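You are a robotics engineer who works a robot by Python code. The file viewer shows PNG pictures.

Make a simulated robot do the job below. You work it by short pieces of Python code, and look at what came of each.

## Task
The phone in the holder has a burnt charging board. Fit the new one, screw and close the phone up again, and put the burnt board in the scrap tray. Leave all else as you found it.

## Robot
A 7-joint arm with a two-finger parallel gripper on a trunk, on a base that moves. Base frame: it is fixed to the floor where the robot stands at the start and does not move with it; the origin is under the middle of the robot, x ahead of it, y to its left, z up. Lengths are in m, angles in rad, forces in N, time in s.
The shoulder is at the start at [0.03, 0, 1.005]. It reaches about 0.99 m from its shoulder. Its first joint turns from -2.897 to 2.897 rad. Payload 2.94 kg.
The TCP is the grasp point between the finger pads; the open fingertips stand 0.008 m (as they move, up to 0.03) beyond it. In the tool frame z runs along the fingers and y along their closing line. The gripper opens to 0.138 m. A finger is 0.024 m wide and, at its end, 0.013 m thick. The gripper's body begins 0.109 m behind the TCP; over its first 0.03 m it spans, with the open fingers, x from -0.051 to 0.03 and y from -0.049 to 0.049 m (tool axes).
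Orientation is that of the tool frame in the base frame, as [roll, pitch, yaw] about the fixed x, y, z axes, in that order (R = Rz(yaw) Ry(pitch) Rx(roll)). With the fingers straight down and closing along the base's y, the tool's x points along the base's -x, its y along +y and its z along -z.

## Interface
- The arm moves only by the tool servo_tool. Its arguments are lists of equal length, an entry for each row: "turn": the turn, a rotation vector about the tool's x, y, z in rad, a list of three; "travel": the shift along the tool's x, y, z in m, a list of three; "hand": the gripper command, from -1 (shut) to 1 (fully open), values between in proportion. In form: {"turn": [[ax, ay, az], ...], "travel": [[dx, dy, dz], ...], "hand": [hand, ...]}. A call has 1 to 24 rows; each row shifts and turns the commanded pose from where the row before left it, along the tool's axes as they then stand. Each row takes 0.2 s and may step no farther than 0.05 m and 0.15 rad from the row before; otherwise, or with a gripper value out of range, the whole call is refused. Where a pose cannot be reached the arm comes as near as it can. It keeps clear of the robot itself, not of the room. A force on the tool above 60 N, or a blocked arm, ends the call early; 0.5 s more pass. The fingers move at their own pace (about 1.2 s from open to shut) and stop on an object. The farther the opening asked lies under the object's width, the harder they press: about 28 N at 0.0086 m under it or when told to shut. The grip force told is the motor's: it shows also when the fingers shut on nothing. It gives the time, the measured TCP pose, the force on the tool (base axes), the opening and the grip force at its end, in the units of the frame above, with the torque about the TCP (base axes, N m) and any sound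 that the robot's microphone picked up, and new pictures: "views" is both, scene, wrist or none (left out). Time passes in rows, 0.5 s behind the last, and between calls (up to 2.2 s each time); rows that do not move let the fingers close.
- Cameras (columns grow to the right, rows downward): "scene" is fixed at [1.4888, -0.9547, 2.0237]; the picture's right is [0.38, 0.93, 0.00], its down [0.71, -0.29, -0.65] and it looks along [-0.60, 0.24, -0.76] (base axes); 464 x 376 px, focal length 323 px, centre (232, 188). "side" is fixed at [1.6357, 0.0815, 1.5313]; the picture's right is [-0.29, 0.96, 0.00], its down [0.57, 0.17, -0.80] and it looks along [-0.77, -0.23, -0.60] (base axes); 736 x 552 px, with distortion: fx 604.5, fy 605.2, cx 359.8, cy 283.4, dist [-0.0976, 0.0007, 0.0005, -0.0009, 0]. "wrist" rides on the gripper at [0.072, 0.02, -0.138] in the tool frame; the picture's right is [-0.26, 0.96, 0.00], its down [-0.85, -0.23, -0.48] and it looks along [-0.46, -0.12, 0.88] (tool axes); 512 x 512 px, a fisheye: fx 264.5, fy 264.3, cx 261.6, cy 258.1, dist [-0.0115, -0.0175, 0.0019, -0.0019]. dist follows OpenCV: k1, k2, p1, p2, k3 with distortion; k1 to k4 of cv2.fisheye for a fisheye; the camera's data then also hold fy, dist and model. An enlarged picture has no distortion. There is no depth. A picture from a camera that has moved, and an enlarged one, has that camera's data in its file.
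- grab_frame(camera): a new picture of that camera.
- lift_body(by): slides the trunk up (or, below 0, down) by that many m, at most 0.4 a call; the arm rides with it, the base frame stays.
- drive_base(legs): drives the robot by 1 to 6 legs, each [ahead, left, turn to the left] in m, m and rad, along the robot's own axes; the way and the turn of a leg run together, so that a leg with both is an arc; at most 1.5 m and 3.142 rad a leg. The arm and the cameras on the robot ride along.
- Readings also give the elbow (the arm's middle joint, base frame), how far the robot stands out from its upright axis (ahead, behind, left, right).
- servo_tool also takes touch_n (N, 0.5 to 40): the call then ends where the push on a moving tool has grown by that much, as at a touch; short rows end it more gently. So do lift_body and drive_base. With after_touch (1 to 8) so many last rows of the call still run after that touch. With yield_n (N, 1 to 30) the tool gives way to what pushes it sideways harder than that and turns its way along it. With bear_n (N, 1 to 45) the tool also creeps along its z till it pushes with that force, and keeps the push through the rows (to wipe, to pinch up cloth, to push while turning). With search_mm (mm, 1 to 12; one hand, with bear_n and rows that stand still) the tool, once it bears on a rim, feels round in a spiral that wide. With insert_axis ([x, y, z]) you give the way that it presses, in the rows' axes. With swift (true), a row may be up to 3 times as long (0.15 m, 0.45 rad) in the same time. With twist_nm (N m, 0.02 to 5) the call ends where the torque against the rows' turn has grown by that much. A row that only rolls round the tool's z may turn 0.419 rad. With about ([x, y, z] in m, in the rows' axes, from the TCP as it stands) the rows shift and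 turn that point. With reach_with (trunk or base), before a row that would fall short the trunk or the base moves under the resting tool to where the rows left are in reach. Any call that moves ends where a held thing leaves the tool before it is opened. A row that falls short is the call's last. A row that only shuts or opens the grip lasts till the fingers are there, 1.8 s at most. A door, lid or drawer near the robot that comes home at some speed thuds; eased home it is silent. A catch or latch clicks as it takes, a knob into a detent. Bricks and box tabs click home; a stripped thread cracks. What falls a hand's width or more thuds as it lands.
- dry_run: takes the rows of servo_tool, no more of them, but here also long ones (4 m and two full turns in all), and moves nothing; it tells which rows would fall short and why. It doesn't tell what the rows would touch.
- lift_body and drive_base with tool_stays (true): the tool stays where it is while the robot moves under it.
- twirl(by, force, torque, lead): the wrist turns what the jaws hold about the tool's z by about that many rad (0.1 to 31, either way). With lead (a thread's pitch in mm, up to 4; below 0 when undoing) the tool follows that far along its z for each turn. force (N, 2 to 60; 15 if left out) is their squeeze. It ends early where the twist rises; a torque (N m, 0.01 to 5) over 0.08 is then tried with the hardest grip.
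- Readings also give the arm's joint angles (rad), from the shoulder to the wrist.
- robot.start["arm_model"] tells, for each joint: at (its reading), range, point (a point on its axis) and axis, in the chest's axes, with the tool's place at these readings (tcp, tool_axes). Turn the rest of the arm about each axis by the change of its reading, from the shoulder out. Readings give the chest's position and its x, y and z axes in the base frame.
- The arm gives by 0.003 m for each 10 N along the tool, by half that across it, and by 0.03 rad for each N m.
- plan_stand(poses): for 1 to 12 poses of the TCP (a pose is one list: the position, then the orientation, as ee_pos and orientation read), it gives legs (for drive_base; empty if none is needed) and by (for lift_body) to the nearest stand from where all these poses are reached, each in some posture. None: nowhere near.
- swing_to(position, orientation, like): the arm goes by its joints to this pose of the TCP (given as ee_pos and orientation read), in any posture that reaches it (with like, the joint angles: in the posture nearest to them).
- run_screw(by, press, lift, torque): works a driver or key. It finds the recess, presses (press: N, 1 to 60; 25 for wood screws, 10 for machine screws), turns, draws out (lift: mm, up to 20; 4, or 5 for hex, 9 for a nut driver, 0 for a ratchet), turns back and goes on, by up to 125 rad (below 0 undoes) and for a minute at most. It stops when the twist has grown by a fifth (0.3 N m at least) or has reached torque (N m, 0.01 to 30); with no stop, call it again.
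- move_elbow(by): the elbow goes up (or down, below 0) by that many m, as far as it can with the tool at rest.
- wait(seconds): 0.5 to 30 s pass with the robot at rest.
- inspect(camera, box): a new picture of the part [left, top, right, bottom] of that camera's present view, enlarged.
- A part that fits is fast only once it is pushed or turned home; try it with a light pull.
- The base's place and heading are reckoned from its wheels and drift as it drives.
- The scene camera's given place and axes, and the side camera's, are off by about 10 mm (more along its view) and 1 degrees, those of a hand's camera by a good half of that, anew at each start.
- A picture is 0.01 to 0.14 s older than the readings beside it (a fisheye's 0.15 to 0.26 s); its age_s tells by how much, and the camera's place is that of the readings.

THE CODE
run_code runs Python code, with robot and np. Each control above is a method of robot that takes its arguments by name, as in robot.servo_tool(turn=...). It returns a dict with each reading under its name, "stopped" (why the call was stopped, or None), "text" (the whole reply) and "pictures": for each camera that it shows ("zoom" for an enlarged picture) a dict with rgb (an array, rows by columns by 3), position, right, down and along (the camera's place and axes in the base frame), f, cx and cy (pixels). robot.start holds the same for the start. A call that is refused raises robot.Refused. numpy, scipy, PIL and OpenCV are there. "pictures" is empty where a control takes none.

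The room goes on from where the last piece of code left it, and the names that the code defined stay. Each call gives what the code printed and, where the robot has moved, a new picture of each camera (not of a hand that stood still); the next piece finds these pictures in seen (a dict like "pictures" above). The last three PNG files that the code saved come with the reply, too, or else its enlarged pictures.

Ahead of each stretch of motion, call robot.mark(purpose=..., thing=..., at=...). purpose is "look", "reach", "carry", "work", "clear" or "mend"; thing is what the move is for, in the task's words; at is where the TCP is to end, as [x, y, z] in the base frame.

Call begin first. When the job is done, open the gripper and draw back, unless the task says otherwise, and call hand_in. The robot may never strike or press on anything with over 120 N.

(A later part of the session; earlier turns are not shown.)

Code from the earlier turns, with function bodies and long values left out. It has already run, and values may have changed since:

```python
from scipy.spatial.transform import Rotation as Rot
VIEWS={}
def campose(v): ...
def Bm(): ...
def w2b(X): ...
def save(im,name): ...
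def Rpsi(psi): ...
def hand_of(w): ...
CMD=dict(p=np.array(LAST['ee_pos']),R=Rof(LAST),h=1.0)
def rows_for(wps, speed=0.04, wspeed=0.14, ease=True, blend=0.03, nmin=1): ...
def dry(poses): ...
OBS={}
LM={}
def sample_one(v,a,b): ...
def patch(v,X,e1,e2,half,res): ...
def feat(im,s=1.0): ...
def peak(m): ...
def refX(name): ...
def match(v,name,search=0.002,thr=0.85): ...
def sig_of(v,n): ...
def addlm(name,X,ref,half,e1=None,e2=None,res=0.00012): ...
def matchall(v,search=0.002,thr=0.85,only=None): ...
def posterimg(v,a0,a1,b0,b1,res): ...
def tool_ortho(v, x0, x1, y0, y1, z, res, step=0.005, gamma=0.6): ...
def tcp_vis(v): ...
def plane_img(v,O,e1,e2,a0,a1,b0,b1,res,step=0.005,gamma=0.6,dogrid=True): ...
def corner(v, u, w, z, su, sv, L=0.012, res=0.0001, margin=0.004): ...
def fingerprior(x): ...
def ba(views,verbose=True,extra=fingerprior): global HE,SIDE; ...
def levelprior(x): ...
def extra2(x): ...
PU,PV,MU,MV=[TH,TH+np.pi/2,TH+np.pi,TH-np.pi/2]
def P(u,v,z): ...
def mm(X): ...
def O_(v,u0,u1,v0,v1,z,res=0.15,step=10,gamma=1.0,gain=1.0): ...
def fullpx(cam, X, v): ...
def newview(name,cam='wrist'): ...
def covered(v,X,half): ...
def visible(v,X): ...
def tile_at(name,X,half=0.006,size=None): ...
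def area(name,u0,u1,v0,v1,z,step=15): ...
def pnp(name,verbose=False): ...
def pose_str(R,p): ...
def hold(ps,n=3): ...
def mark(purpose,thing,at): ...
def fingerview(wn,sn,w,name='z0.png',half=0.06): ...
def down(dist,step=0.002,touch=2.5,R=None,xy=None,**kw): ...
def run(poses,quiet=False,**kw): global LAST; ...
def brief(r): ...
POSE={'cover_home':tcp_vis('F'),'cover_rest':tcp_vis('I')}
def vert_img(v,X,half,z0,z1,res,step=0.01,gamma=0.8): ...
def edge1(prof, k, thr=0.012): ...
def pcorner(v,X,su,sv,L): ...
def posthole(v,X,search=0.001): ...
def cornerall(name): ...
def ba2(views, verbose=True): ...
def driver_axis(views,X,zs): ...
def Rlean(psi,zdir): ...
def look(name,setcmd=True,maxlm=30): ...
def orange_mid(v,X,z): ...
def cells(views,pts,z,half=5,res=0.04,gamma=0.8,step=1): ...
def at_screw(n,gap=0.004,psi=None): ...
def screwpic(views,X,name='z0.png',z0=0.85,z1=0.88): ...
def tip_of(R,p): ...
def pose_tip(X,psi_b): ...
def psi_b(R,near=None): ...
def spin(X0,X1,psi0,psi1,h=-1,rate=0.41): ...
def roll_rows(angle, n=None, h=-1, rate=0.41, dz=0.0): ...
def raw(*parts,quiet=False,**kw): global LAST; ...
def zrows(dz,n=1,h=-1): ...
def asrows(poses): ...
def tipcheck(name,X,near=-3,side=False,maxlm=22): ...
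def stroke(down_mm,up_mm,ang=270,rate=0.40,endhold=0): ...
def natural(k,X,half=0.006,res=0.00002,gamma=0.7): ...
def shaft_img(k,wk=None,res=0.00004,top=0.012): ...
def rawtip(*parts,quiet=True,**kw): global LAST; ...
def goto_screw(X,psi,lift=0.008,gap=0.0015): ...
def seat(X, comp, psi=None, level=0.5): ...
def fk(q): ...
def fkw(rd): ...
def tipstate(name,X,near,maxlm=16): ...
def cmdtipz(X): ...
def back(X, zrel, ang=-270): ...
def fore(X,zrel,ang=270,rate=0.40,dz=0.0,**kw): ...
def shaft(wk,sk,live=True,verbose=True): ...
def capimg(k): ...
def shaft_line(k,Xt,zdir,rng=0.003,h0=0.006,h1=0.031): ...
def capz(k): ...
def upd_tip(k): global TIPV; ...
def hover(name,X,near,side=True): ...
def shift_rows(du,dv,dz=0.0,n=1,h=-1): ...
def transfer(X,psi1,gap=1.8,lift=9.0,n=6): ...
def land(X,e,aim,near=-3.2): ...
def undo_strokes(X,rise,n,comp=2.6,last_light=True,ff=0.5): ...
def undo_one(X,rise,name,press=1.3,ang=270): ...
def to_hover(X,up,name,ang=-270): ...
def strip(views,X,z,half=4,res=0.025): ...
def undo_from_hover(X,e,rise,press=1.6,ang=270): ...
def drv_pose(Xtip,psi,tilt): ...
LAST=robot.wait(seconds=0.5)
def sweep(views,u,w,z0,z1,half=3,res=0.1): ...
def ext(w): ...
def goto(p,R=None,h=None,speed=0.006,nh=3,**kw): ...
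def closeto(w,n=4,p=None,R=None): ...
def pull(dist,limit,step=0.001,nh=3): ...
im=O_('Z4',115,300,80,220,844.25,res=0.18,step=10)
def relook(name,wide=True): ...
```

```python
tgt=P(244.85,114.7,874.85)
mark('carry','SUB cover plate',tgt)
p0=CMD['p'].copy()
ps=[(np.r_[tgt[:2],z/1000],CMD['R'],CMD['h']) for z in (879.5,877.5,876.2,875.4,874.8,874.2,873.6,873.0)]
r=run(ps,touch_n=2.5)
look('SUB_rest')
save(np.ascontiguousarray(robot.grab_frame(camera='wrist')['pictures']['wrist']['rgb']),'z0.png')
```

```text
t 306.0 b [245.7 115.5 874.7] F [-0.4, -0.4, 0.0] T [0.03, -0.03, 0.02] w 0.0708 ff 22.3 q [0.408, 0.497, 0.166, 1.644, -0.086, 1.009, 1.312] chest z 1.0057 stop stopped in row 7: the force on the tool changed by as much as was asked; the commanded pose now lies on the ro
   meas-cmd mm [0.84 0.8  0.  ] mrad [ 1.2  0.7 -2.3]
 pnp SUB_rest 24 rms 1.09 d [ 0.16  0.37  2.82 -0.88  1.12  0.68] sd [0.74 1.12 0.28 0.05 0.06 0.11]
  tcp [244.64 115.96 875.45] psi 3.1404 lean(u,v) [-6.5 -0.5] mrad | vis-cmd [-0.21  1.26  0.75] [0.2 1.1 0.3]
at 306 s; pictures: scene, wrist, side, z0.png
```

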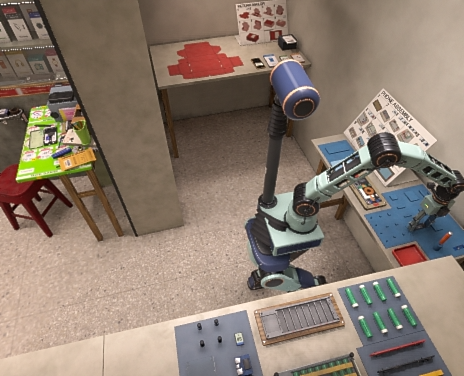

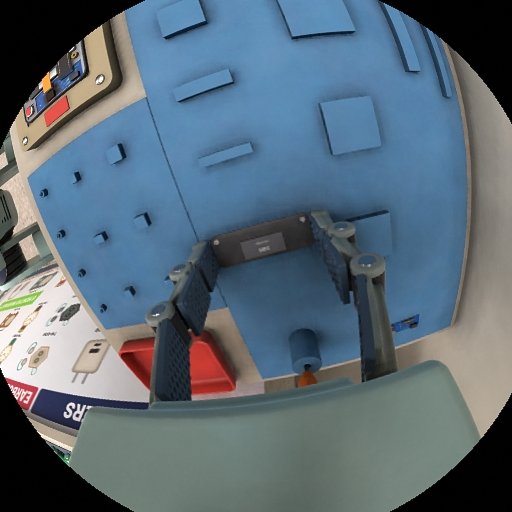

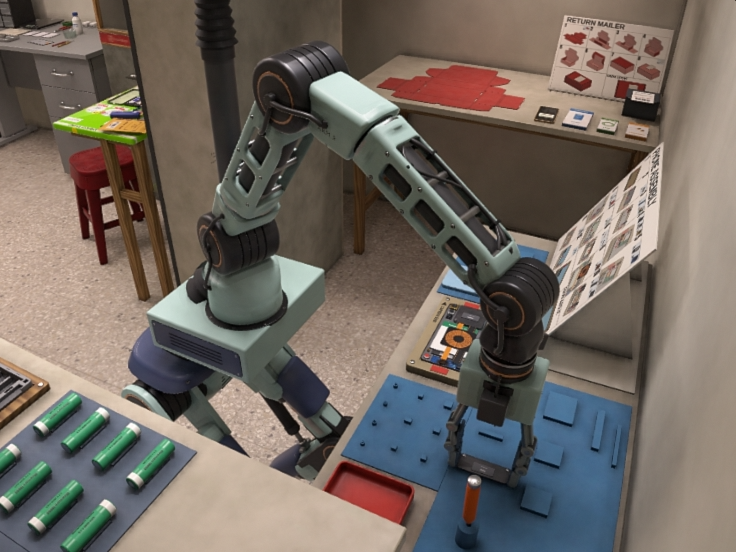

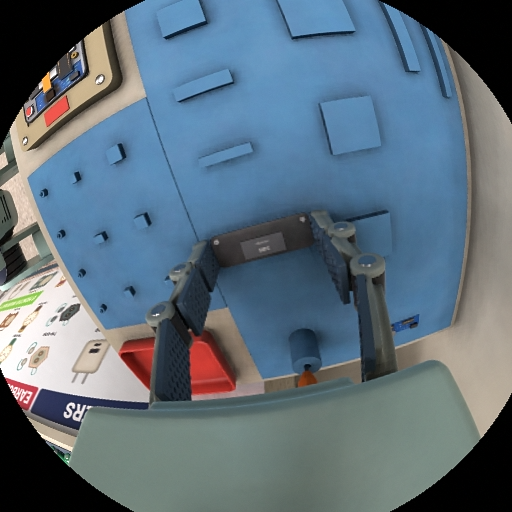

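```python
POSE['SUB_rest']=tcp_vis('SUB_rest')
for k in ['Z1','Z2','X','SUB_home','Z3','Y','W','V','U','T','R','Q','P','O','N','M','L','K','G','H']:
    R,p=campose(k); print(k,mm(p),pose_str(*tcp_vis(k)),len(VIEWS[k]['tiles']))
for i,k in enumerate(['Z1','Z2']):
    save(O_(k,-90,0,-45,45,857.1,res=0.1,step=5,gamma=0.7),'z%d.png'%i)
```

```text
Z1 [  -9.06   19.5  1039.46] tcp [ 66.8   -0.79 901.71] psi 3.1399 lean(u,v) [-4.4 -2.3] mrad 34
Z2 [  -7.91   21.33 1024.42] tcp [ 67.83   1.17 886.58] psi 3.1405 lean(u,v) [-5.3 -1.6] mrad 25
X [ 333.36   33.76 1073.53] tcp [353.16 120.63 942.36] psi -1.5712 lean(u,v) [-0.6 77.1] mrad 18
SUB_home [  -7.97   20.23 1024.7 ] tcp [ 67.81   0.13 886.88] psi 3.1405 lean(u,v) [-5.  -1.2] mrad 29
Z3 [  -7.11   19.46 1032.87] tcp [ 68.75  -0.55 895.07] psi 3.1406 lean(u,v) [-4.5 -0.6] mrad 27
Y [ -19.1    46.79 1090.44] tcp [ 58.11  31.34 952.81] psi -3.0840 lean(u,v) [-2.2 -0.2] mrad 18
W [ -19.09   45.02 1091.83] tcp [ 59.66  30.38 954.98] psi -3.0830 lean(u,v) [8.9 5.1] mrad 17
V [  -2.85   18.77 1094.86] tcp [ 57.86 -31.4  957.24] psi 2.7105 lean(u,v) [-3.6 -1.3] mrad 15
U [  -3.9    19.8  1093.07] tcp [ 57.49 -30.57 955.83] psi 2.7054 lean(u,v) [ 3.2 -0.4] mrad 15
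T [  -4.     19.15 1092.72] tcp [ 57.45 -30.67 955.3 ] psi 2.7104 lean(u,v) [1.8 1.4] mrad 15
R [ 109.32   27.71 1090.96] tcp [ 57.98 -31.62 953.17] psi 1.1073 lean(u,v) [4.5 1.6] mrad 16
Q [ -20.1   -15.89 1090.29] tcp [ 57.85 -30.99 953.04] psi -3.0785 lean(u,v) [ 2.6 -0.9] mrad 17
P [ -20.06  -15.89 1092.38] tcp [ 57.83 -31.07 955.1 ] psi -3.0784 lean(u,v) [ 2.1 -1.5] mrad 16
O [ -18.57  -14.17 1092.45] tcp [ 59.36 -29.34 955.19] psi -3.0792 lean(u,v) [ 2.5 -0.9] mrad 20
N [ 120.97   12.78 1095.31] tcp [ 55.14 -30.39 957.67] psi 0.8717 lean(u,v) [-10.3  19. ] mrad 23
M [  37.66 -107.32 1105.26] tcp [ 58.14 -31.03 967.77] psi -1.5756 lean(u,v) [ 1.9 -0.8] mrad 23
L [ 329.72   43.62 1068.11] tcp [351.97 122.63 932.44] psi -1.5651 lean(u,v) [20.7 17.6] mrad 20
K [ 335.2    45.6  1070.92] tcp [352.72 121.08 932.58] psi -1.5735 lean(u,v) [-18.4  -7. ] mrad 20
G [  75.64  -19.13 1042.22] tcp [ -1.38   0.3  904.98] psi 0.0057 lean(u,v) [-3.   0.2] mrad 31
H [-202.27  -66.47 1023.44] tcp [-182.25    9.61  885.77] psi -1.5688 lean(u,v) [ 2.3 -3.3] mrad 44
at 306 s; pictures: z0.png, z1.png
```

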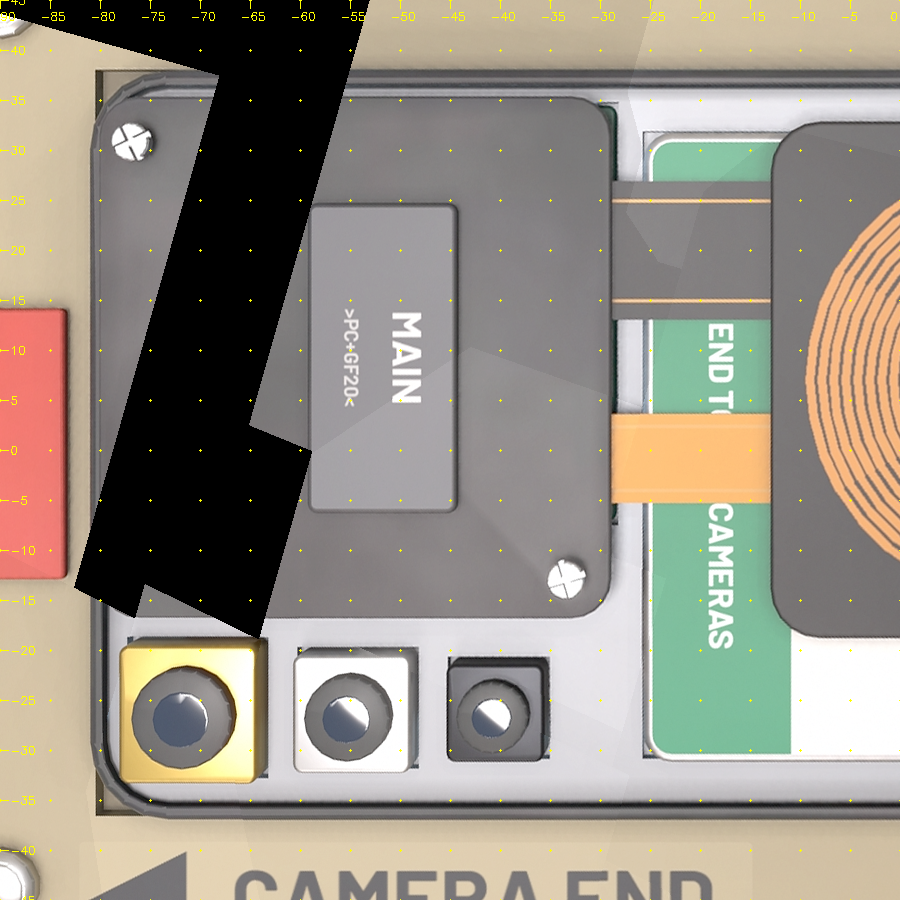

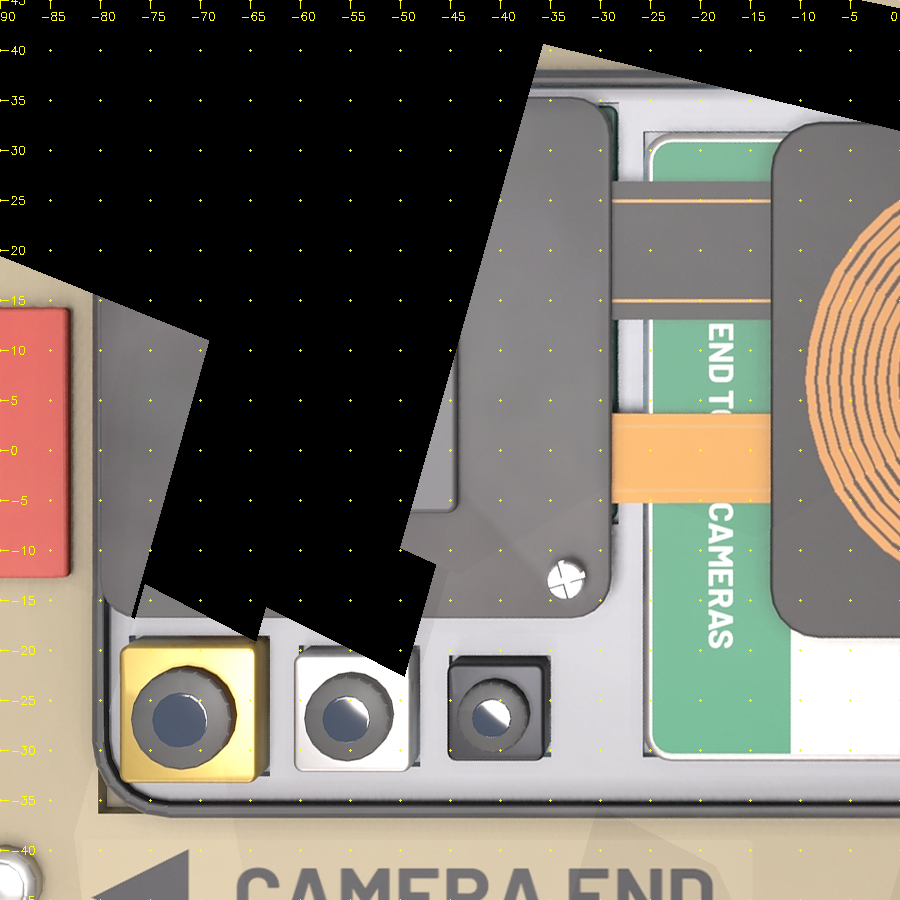

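```python
def Rtilt(psi,lu=0.0,lv=0.0):
    # tool z leans by lu (toward +u) and lv (toward +v), rad
    B_=Bm();return Rot.from_rotvec(B_@np.array([lv,-lu,0])).as_matrix()@Rpsi(psi)
print(pose_str(Rtilt(MV,0.03,0),P(0,0,0)))
p0=CMD['p'].copy();R0=CMD['R'].copy()
Rm_=Rtilt(MV,0.03,0)
hov=P(-54.55,9.25,864.5)-Rm_[:,2]*ext(57)/1000
print(mm(hov))
ps=[(p0,R0,hand_of(78))]*2+rows_for([(p0+[0,0,0.012],R0,hand_of(78)),(p0+[0,0,0.05]+Bm()@np.array([-0.02,-0.005,0]),R0,hand_of(76)),(hov+[0.01,0,0.03],Rm_,hand_of(57)),(hov,Rm_,hand_of(57))],speed=0.035,blend=0.02)
print(len(ps));dry(ps)
```

```text
tcp [0. 0. 0.] psi -1.5708 lean(u,v) [30. -0.] mrad
[-55.56   9.25 898.22]
18
every row is in reach
at 306 s; pictures: scene, wrist, side
```

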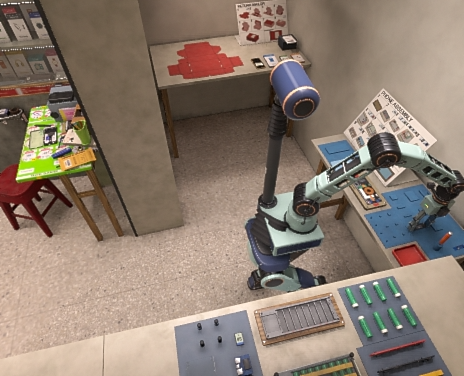

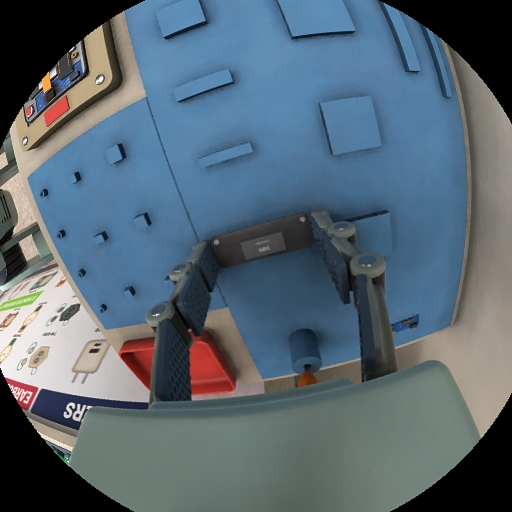

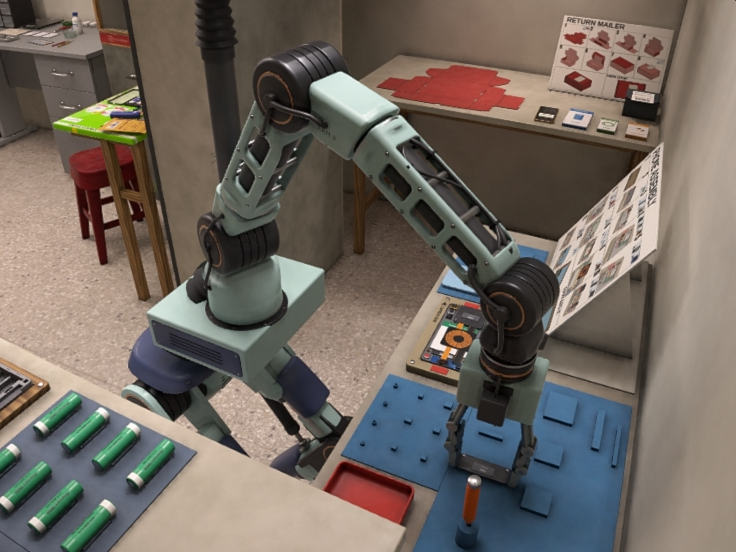

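```python
mark('clear','SUB cover plate',p0+[0,0,0.012])
r=run(ps[:2],quiet=True)
mark('reach','MAIN cover plate',hov)
r=run(hold(ps[2:],2))
for n in ['k_sub0','k_sub1','k_sub2','k_sub3']: LM[n]['off']=True
look('MA1')
area('MA1',-90,0,-30,45,857,step=10)
save(O_('MA1',-100,0,-45,45,857.1,res=0.1,step=5,gamma=0.7),'z0.png')
```

```text
t 310.8 b [-56.    9.1 897.5] F [0.4, -0.4, 0.4] T [-0.01, -0.01, 0.02] w 0.138 ff 0.1 q [0.082, 0.241, 0.557, 2.002, -0.19, 0.963, 0.531] chest z 1.0057 stop 
    mean force : [-0.12, -0.25, 0.06]
   meas-cmd mm [-0.45 -0.16 -0.72] mrad [-6.  -3.6 -2.4]
 pnp MA1 31 rms 0.82 d [-0.2  -2.77  3.43 -0.95  0.09  0.32] sd [0.55 0.41 0.18 0.03 0.03 0.06]
  tcp [-56.2    8.89 897.32] psi -1.5693 lean(u,v) [37.7 -6.5] mrad | vis-cmd [-0.64 -0.36 -0.91] [-6.5 -7.7  1.5]
at 311 s; pictures: scene, wrist, side, z0.png
```

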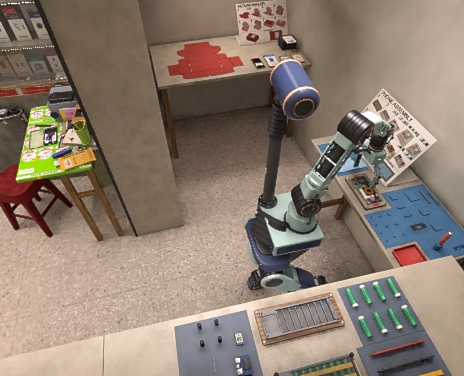

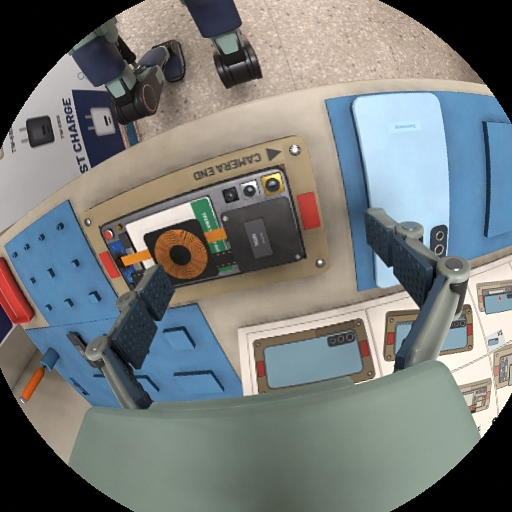

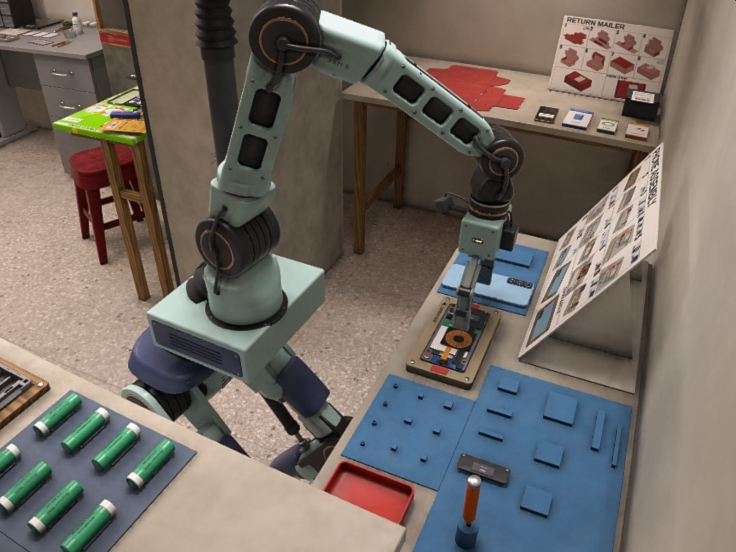

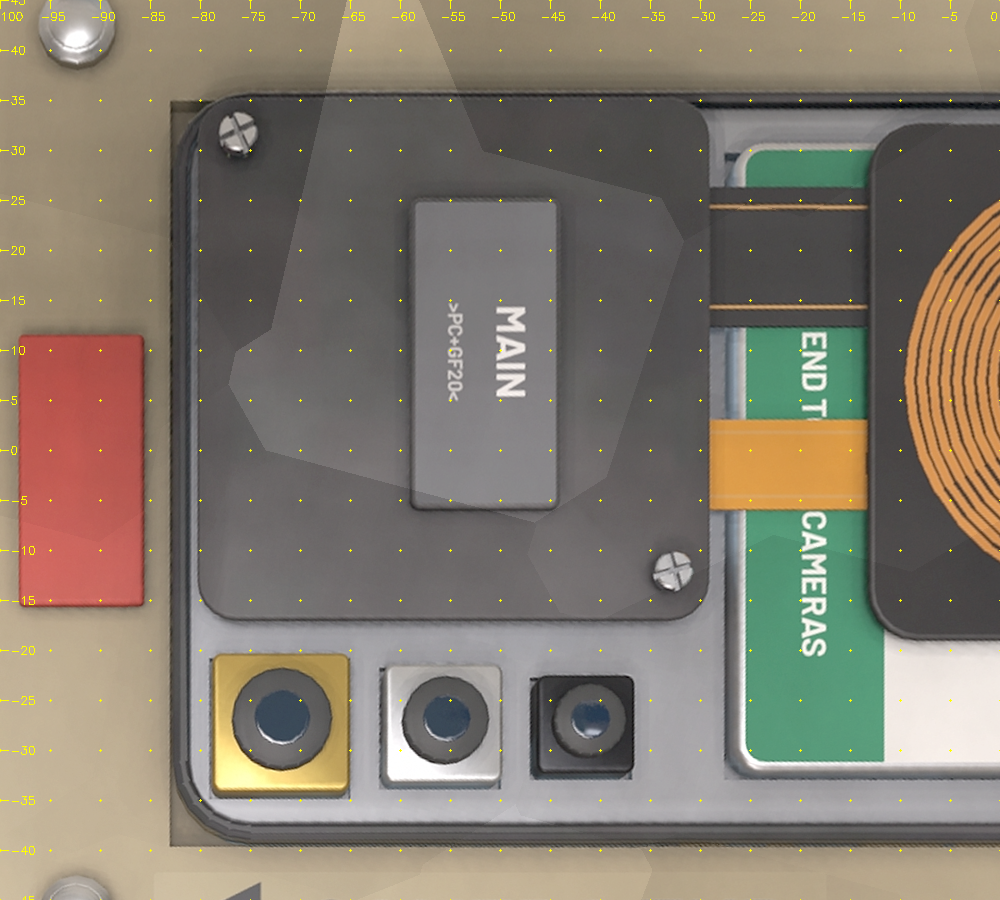

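```python
def hw(w): return hand_of(w/1000.)
def tip_tcp(u,v,z,R,w): return P(u,v,z)-R[:,2]*ext(w)/1000
R=CMD['R'].copy()
tgt=tip_tcp(-54.55,9.25,854.9,R,57);print(mm(tgt))
mark('reach','MAIN cover plate',tgt)
p1=tgt+[0,0,0.0035]
p0=CMD['p'].copy()
ps=[(p0+(p1-p0)*f,R,hw(57)) for f in (0.2,0.4,0.6,0.8,1.0)]
r=run(hold(ps,3))
look('MA2')
area('MA2',-95,-10,-20,35,857,step=10)
save(O_('MA2',-100,0,-30,45,857.1,res=0.1,step=5,gamma=0.6),'z0.png')
```

```text
[-55.82   9.47 888.61]
t 312.5 b [-54.7   9.  891.3] F [0.0, -0.1, 0.2] T [0.02, 0.0, -0.01] w 0.0569 ff 0.1 q [0.08, 0.248, 0.553, 2.011, -0.195, 0.948, 0.534] chest z 1.0057 stop 
    mean force : [-0.08, 0.07, 0.29]
   meas-cmd mm [ 1.14 -0.48 -0.81] mrad [ 0.6  4.1 -3.9]
 pnp MA2 21 rms 1.05 d [-0.12 -2.06  2.43 -0.66  0.47  0.19] sd [0.71 0.57 0.21 0.03 0.03 0.08]
  tcp [-54.89   9.49 891.8 ] psi -1.5704 lean(u,v) [36.1 -6.1] mrad | vis-cmd [ 0.93  0.02 -0.31] [ 0.5  1.6 -1.1]
at 313 s; pictures: scene, wrist, side, z0.png
```

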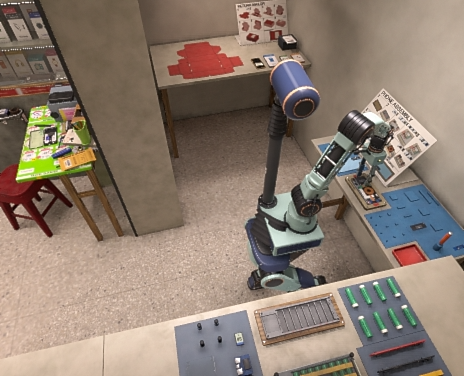

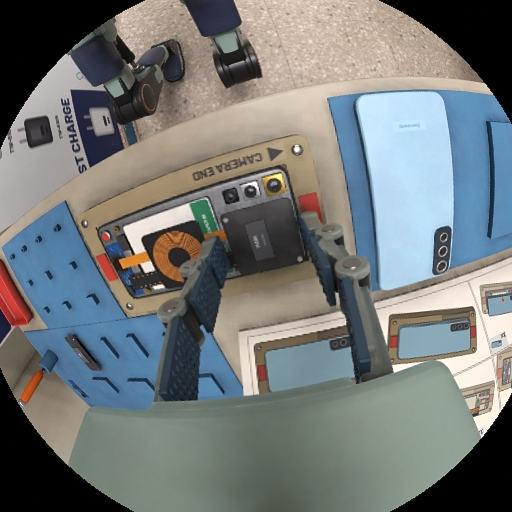

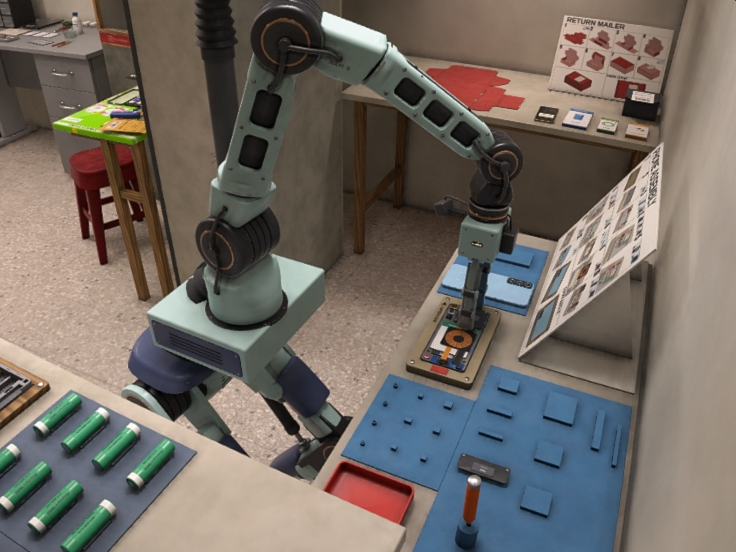

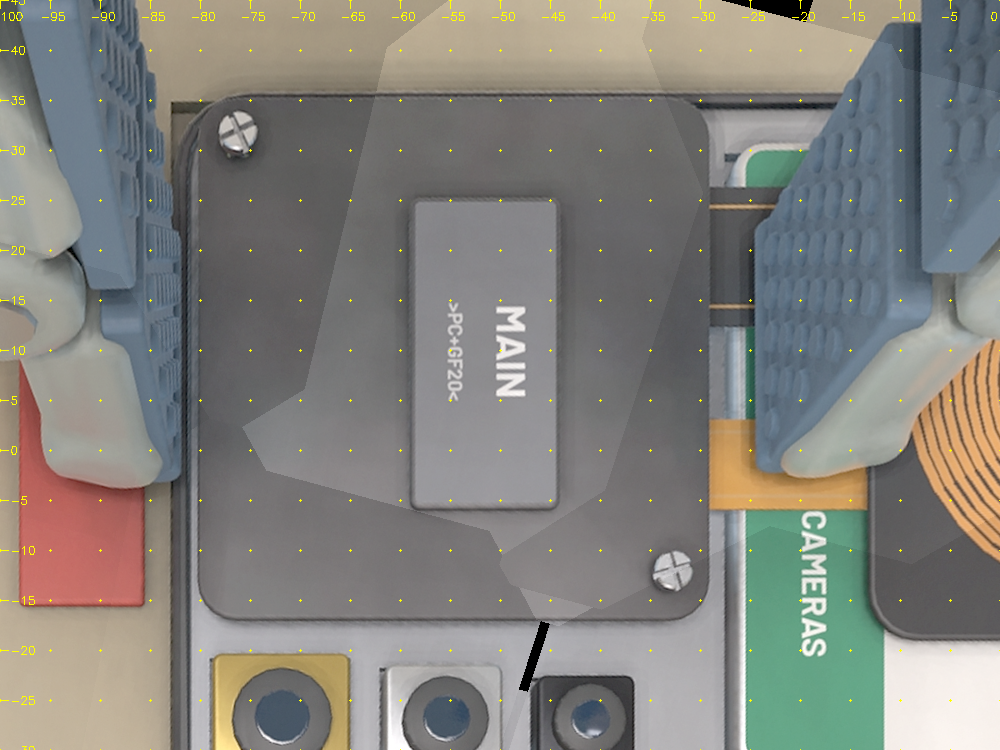

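```python
R=CMD['R'].copy()
tgt=tip_tcp(-54.65,9.25,854.9,R,54);print(mm(tgt))
p0=CMD['p'].copy()
ps=[(np.r_[tgt[:2],p0[2]-0.0003],R,hw(53.8))]*2
r=run(ps,quiet=True)
ps=[(np.r_[tgt[:2],z/1000],R,hw(53.8)) for z in (890.6,889.9,889.4,889.0,888.6,888.2,887.8,887.4,887.0)]
r=run(ps,touch_n=2.0)
look('MA3')
area('MA3',-95,-10,-20,35,857,step=10)
save(O_('MA3',-100,0,-30,45,857.1,res=0.1,step=5,gamma=0.6),'z0.png')
```

```text
[-55.87   9.46 888.79]
t 314.9 b [-56.    8.1 890.8] F [-0.1, 0.2, 0.2] T [0.02, -0.02, -0.03] w 0.0535 ff 0.0 q [0.11, 0.258, 0.59, 2.011, -0.213, 0.946, 0.552] chest z 1.0067 stop stopped in row 7: the force on the tool changed by as much as was asked; the commanded pose now lies on the ro
   meas-cmd mm [-0.09 -1.37  0.  ] mrad [ 0.1  2.5 -2.9]
 pnp MA3 22 rms 1.06 d [ 1.29 -3.15  3.37 -0.08  0.78 -0.36] sd [0.69 0.57 0.2  0.03 0.03 0.08]
  tcp [-55.8    9.53 889.78] psi -1.5696 lean(u,v) [37.4 -5.4] mrad | vis-cmd [ 0.07  0.07 -1.02] [ 0.7 -1.3  0.8]
at 315 s; pictures: scene, wrist, side, z0.png
```

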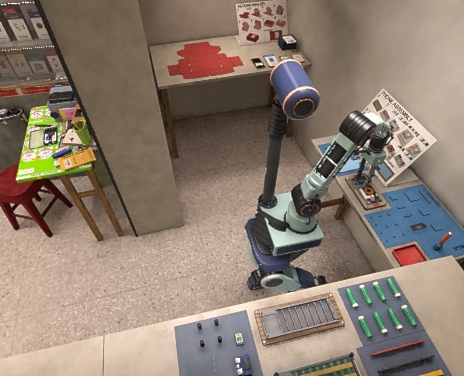

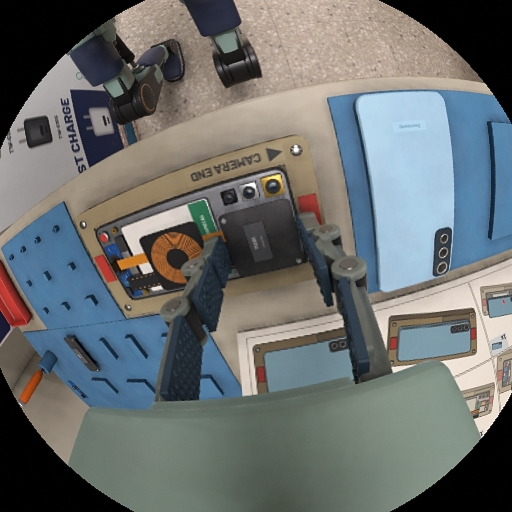

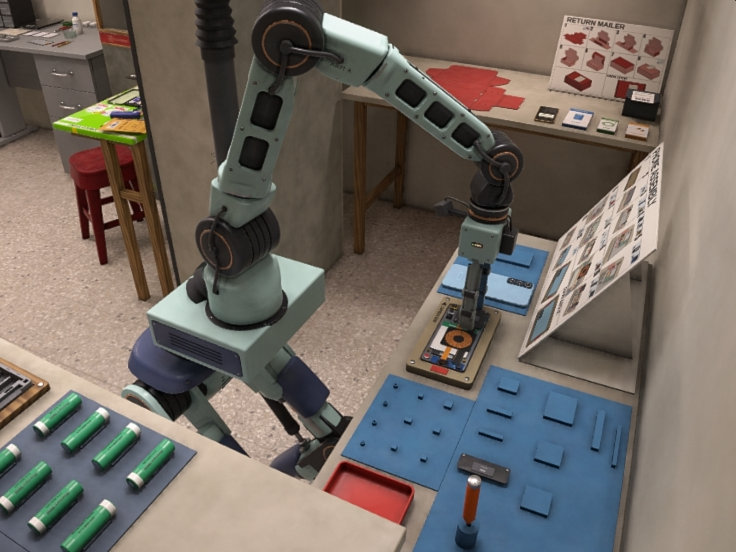

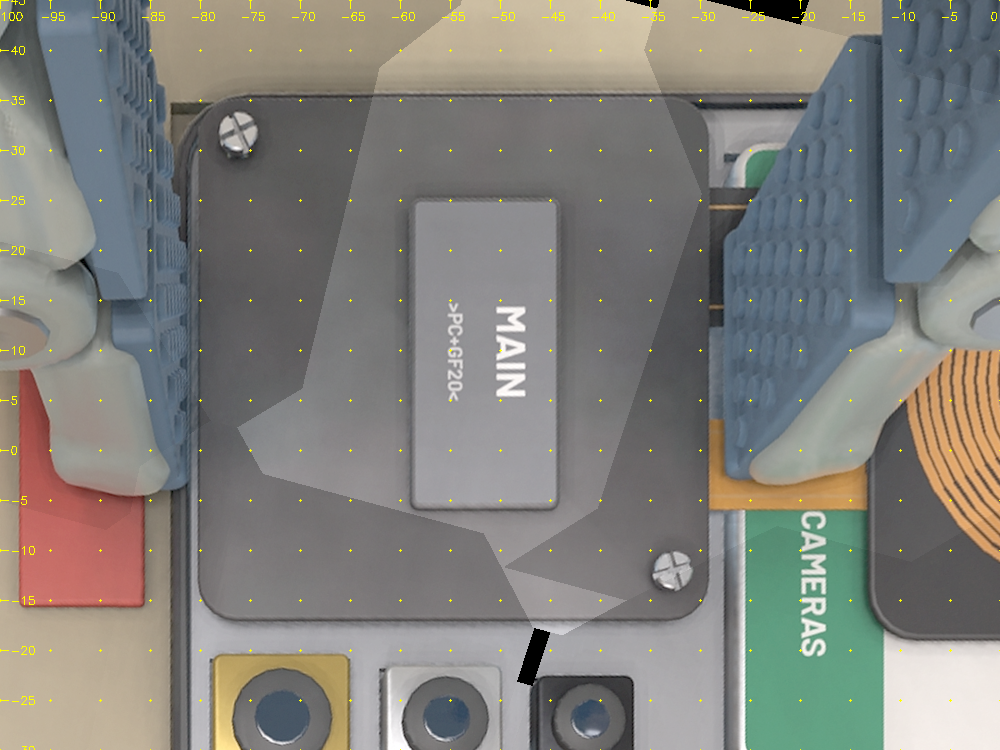

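```python
r=run([(CMD['p'],CMD['R'],CMD['h'])]*4,bear_n=3)
look('MA4')
area('MA4',-95,-10,-20,35,857,step=10)
save(O_('MA4',-100,0,-30,45,857.1,res=0.1,step=5,gamma=0.6),'z0.png')
```

```text
t 315.8 b [-56.1   8.1 890.6] F [0.6, 0.2, 2.7] T [0.0, -0.06, -0.01] w 0.0535 ff 0.1 q [0.106, 0.26, 0.59, 2.011, -0.216, 0.946, 0.555] chest z 1.0067 stop 
    mean force : [-0.21, -0.46, 2.35]
   meas-cmd mm [0. 0. 0.] mrad [ 0.4 -1.2 -5.6]
 pnp MA4 21 rms 0.98 d [ 2.05 -1.6   3.86  0.14  0.79 -0.37] sd [0.7  0.58 0.2  0.03 0.03 0.08]
  tcp [-55.86   9.54 889.48] psi -1.5702 lean(u,v) [39.5 -3.7] mrad | vis-cmd [ 0.2   1.47 -1.12] [ 1.7 -2.1 -0.6]
at 316 s; pictures: scene, wrist, side, z0.png
```

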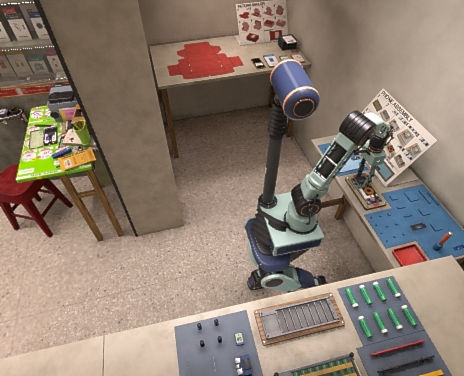

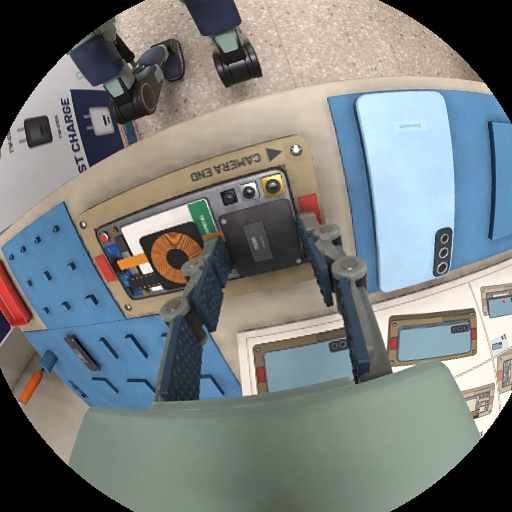

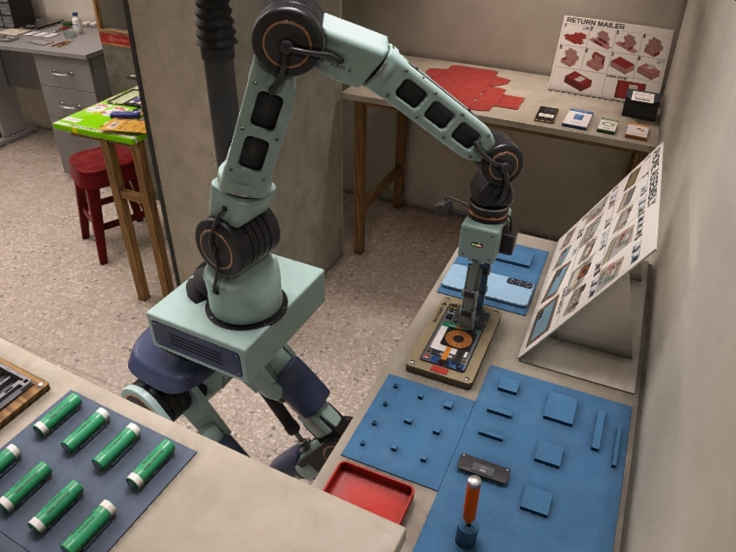

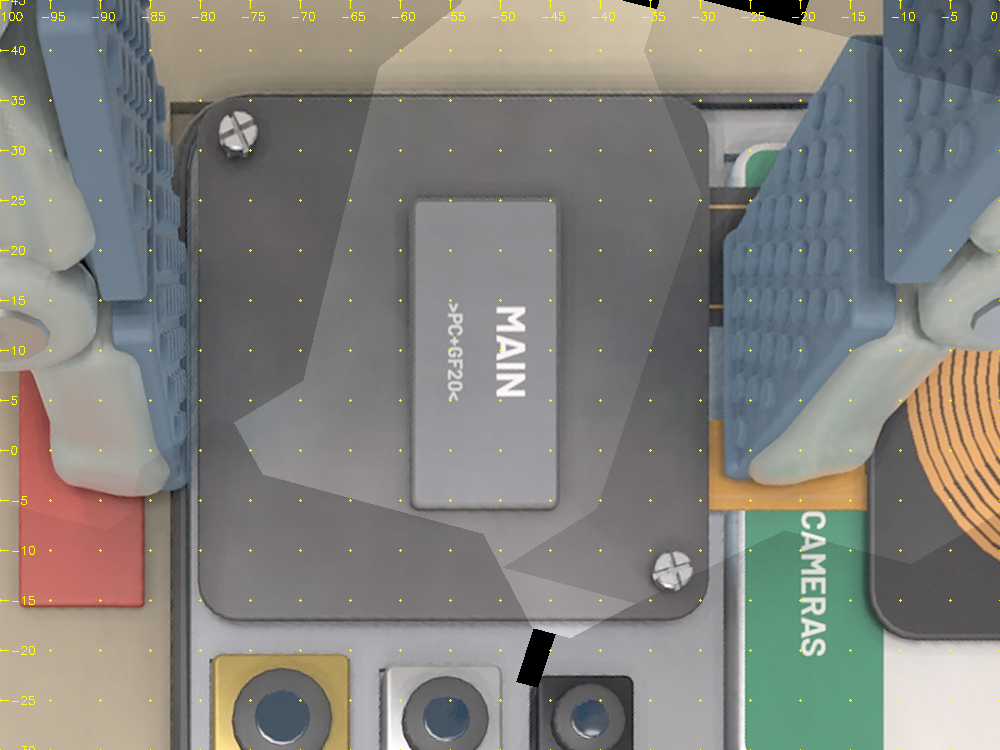

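```python
r=closeto(0.044,4)
look('MA5')
area('MA5',-95,-10,-20,35,857,step=10)
save(O_('MA5',-100,0,-30,45,857.1,res=0.1,step=5,gamma=0.6),'z0.png')
```

```text
t 317.0 b [-58.1   9.  890.5] F [-2.9, 0.2, 6.9] T [-0.03, -0.09, -0.02] w 0.0453 ff 5.8 q [0.11, 0.255, 0.592, 2.012, -0.208, 0.941, 0.55] chest z 1.0067 stop 
    mean force : [-2.06, -0.2, 5.74]
   meas-cmd mm [-2.26 -0.57  1.02] mrad [ 1.7  9.9 -3. ]
 pnp MA5 22 rms 0.93 d [ 0.81 -1.39  2.58  0.2   0.39  0.7 ] sd [0.65 0.51 0.2  0.03 0.03 0.07]
  tcp [-57.51   9.53 891.11] psi -1.5699 lean(u,v) [31.6 -0.5] mrad | vis-cmd [-1.65 -0.01  1.64] [3.2 7.9 0.3]
at 317 s; pictures: scene, wrist, side, z0.png
```

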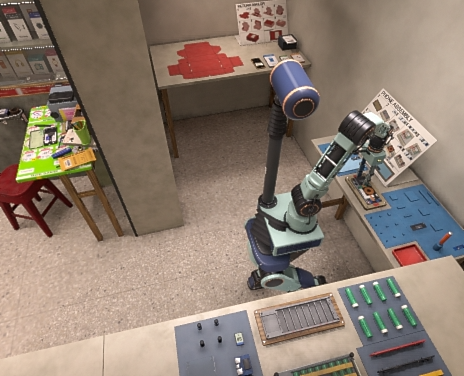

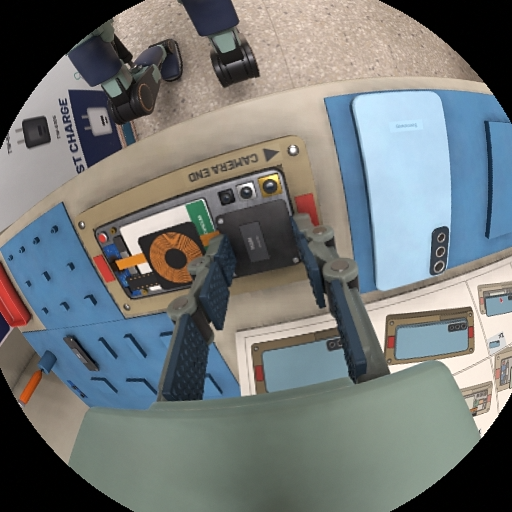

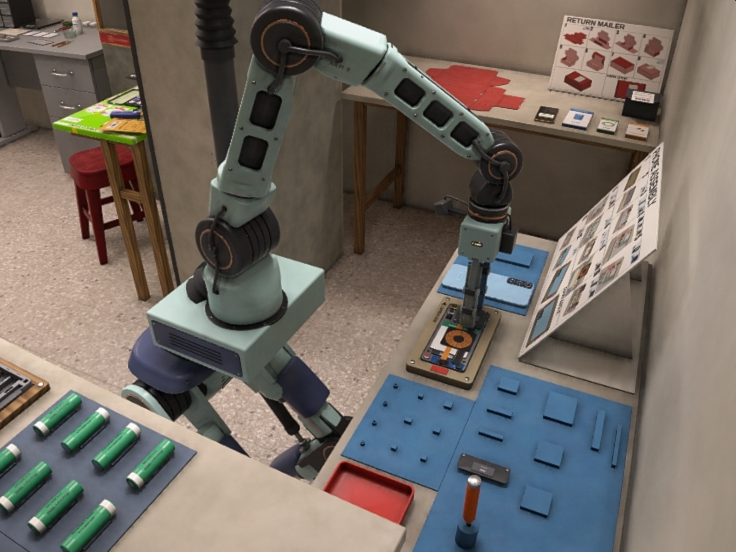

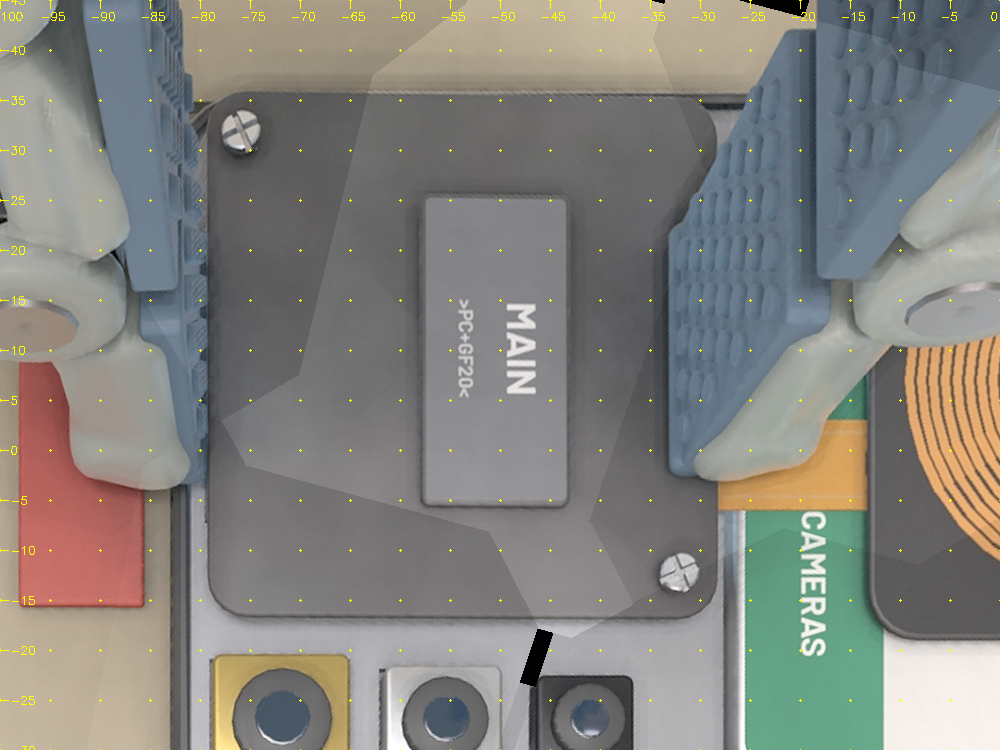

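```python
print(LAST['text'][-900:])
for nm,(u,v,z0,z1,h) in dict(lens1=(-72,-26.8,853,861,2.5),lens2=(-55.4,-26.8,853,861,2.2),lens3=(-41,-26.8,853,861,2),batt=(-18,-13,853,858,3),cab=(-20,3.4,853,858,2)).items():
    print(nm,sweep(['Z1','MA1','MA2'],u,v,z0,z1,half=h))
```

```text
clock: 317.0
ee_pos: [0.7807, 0.0334, 0.8905]
orientation: [-3.112, -0.002, -1.723]
wrist_force: [-2.9, 0.2, 6.9]
mean force: [-2.06, -0.2, 5.74]
torque: [-0.03, -0.09, -0.02]
width: 0.0453
finger_force: 5.8
joint angles: [0.11, 0.255, 0.592, 2.012, -0.208, 0.941, 0.55]
elbow: [0.8803, -0.2449, 1.3455]
joints allow a turn about the tool's z of: [2.618, -4.363]
trunk travel left (down, up): [-0.226, 0.228]
robot x, y, heading: [0.8568, -0.3934, 1.374]
stands out: [0.456, 0.283, 0.283, 0.283]
chest position: [0.8567, -0.3924, 1.0067]
chest axes: [[0.1934, 0.9811, 0.0005], [-0.9811, 0.1934, -0.0001], [-0.0002, -0.0004, 1.0]]
lens1 (859.5, 0.68)
lens2 (860.6, 0.68)
lens3 (853.0, 0.6)
batt (855.4, 0.99)
cab (855.5, 0.5)
at 317 s; pictures: none, as the robot has not moved
```

```python
newview('S_MA5','side')
Rt,pt=tcp_vis('MA5');O=pt+Rt[:,0]*0.0122
ims=[]
for y in(-0.028,0.028):
    X=O+Rt[:,1]*y+Rt[:,2]*0.031
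    tile_at('MA5',X,size=20)
    ims.append(plane_img('MA5',O,Rt[:,1],-Rt[:,2],y-0.011,y+0.011,-0.038,-0.020,0.00004,step=0.001))
save(np.hstack(ims),'z0.png')
# side camera
for k in ['S_Z1','S_X']:
    print(k,mm(campose(k)[1]))
X=P(-30,9,858);tile_at('S_MA5',X,size=36)
save(natural('S_MA5',P(-45,5,858),half=0.045,res=0.0001),'z1.png')
```

```text
S_Z1 [ 783.41  171.59 1525.27]
S_X [ 783.41  171.59 1525.27]
at 317 s; pictures: z0.png, z1.png
```

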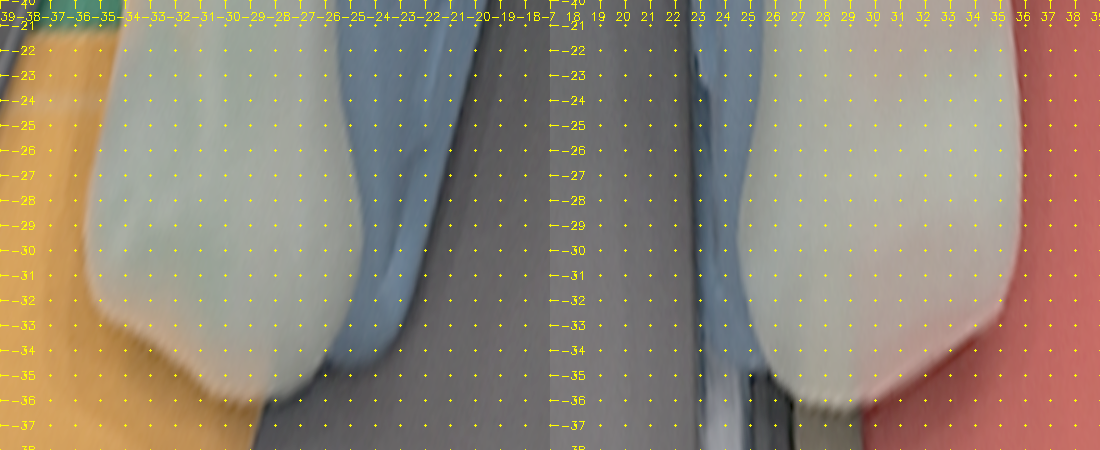

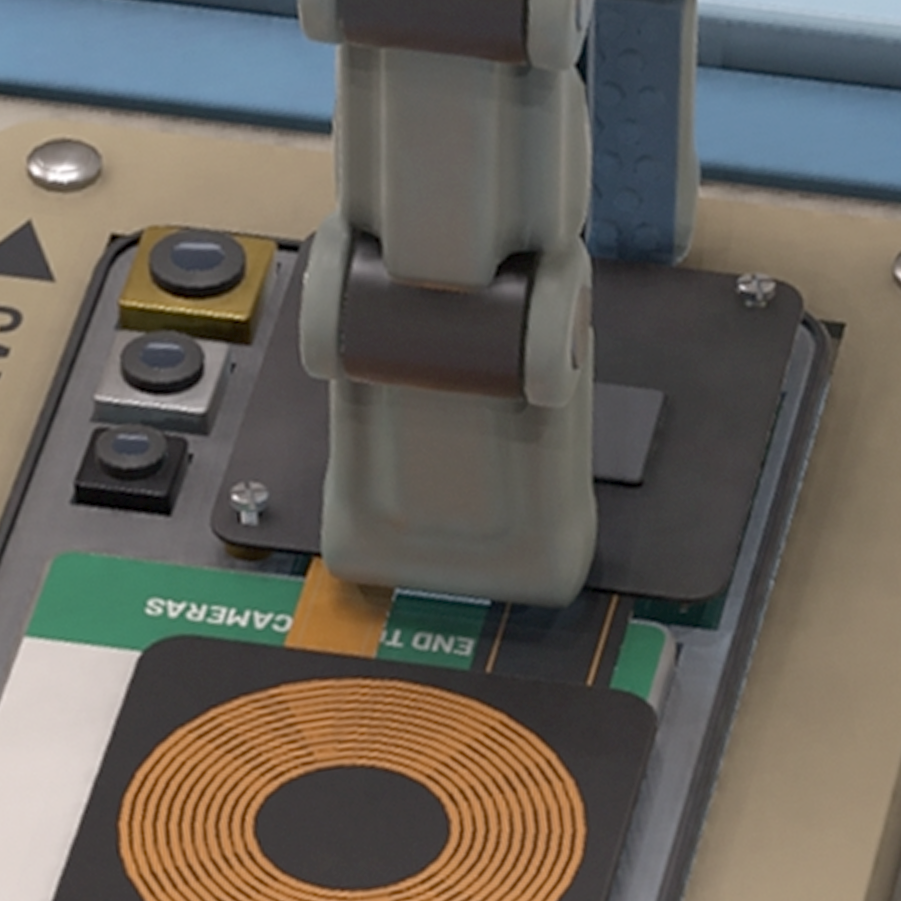

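```python
R4,p4=tcp_vis('MA4');CMD.update(p=p4-[0,0,0.0007],R=R4)
def low_tcp(uc,vc,zhigh,R,w):
    # TCP such that the tips' centre is at (uc,vc) and the higher finger's lowest point is at zhigh
    t=abs(R[2,1]);return P(uc,vc,zhigh-(w/2+6)*t)-R[:,2]*(ext(w)+0.5)/1000
Rn=Rtilt(MV,0.055,-0.012)
print('check with MA4:',mm(low_tcp(-54.55,9.25,856.0,R4,53.5)),mm(p4))
hov=low_tcp(-54.0,-18.5,858.0,Rn,56.5);print(mm(hov))
mark('mend','MAIN cover plate',low_tcp(-54.0,-18.5,855.4,Rn,54))
p0=CMD['p'].copy()
ps=[(p0+[0,0,0.003],R4,hw(44)),(p0+[0,0,0.0045],R4,hw(56.5)),(p0+[0,0,0.005],R4,hw(56.5))]
for f in (0.15,0.45,0.75,0.95,1.0):
    q=p0+[0,0,0.005];Rf=R4@Rot.from_rotvec(Rot.from_matrix(R4.T@Rn).as_rotvec()*f).as_matrix()
    pp=q+(hov-q)*f;pp[2]=q[2]+(hov[2]-q[2])*f**3
    ps.append((pp,Rf,hw(56.5)))
r=run(hold(ps,2))
look('MA6')
area('MA6',-95,-10,-35,35,857,step=10)
save(O_('MA6',-100,0,-40,45,857.1,res=0.1,step=5,gamma=0.6),'z0.png')
newview('S_MA6','side');tile_at('S_MA6',P(-45,0,858),size=36)
save(natural('S_MA6',P(-45,0,858),half=0.045,res=0.0001),'z1.png')
```

```text
check with MA4: [-55.91   9.38 889.12] [-55.86   9.54 889.48]
[-55.88 -18.09 890.33]
t 319.1 b [-55.4 -18.1 889.8] F [0.2, 0.3, -0.4] T [0.03, 0.0, 0.01] w 0.0568 ff 0.1 q [0.108, 0.194, 0.602, 2.087, -0.178, 0.934, 0.552] chest z 1.0067 stop 
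    mean force : [-0.1, 0.24, -0.44]
   meas-cmd mm [ 0.44 -0.04 -0.53] mrad [-2.  10.4 -2.2]
 pnp MA6 20 rms 1.17 d [ 1.29 -1.25  2.73 -0.53 -0.05  0.91] sd [0.66 0.51 0.23 0.03 0.03 0.1 ]
  tcp [-55.39 -18.36 890.79] psi -1.5700 lean(u,v) [ 46.2 -12.7] mrad | vis-cmd [ 0.49 -0.27  0.46] [-0.7  8.8  1.1]
at 319 s; pictures: scene, wrist, side, z0.png, z1.png
```

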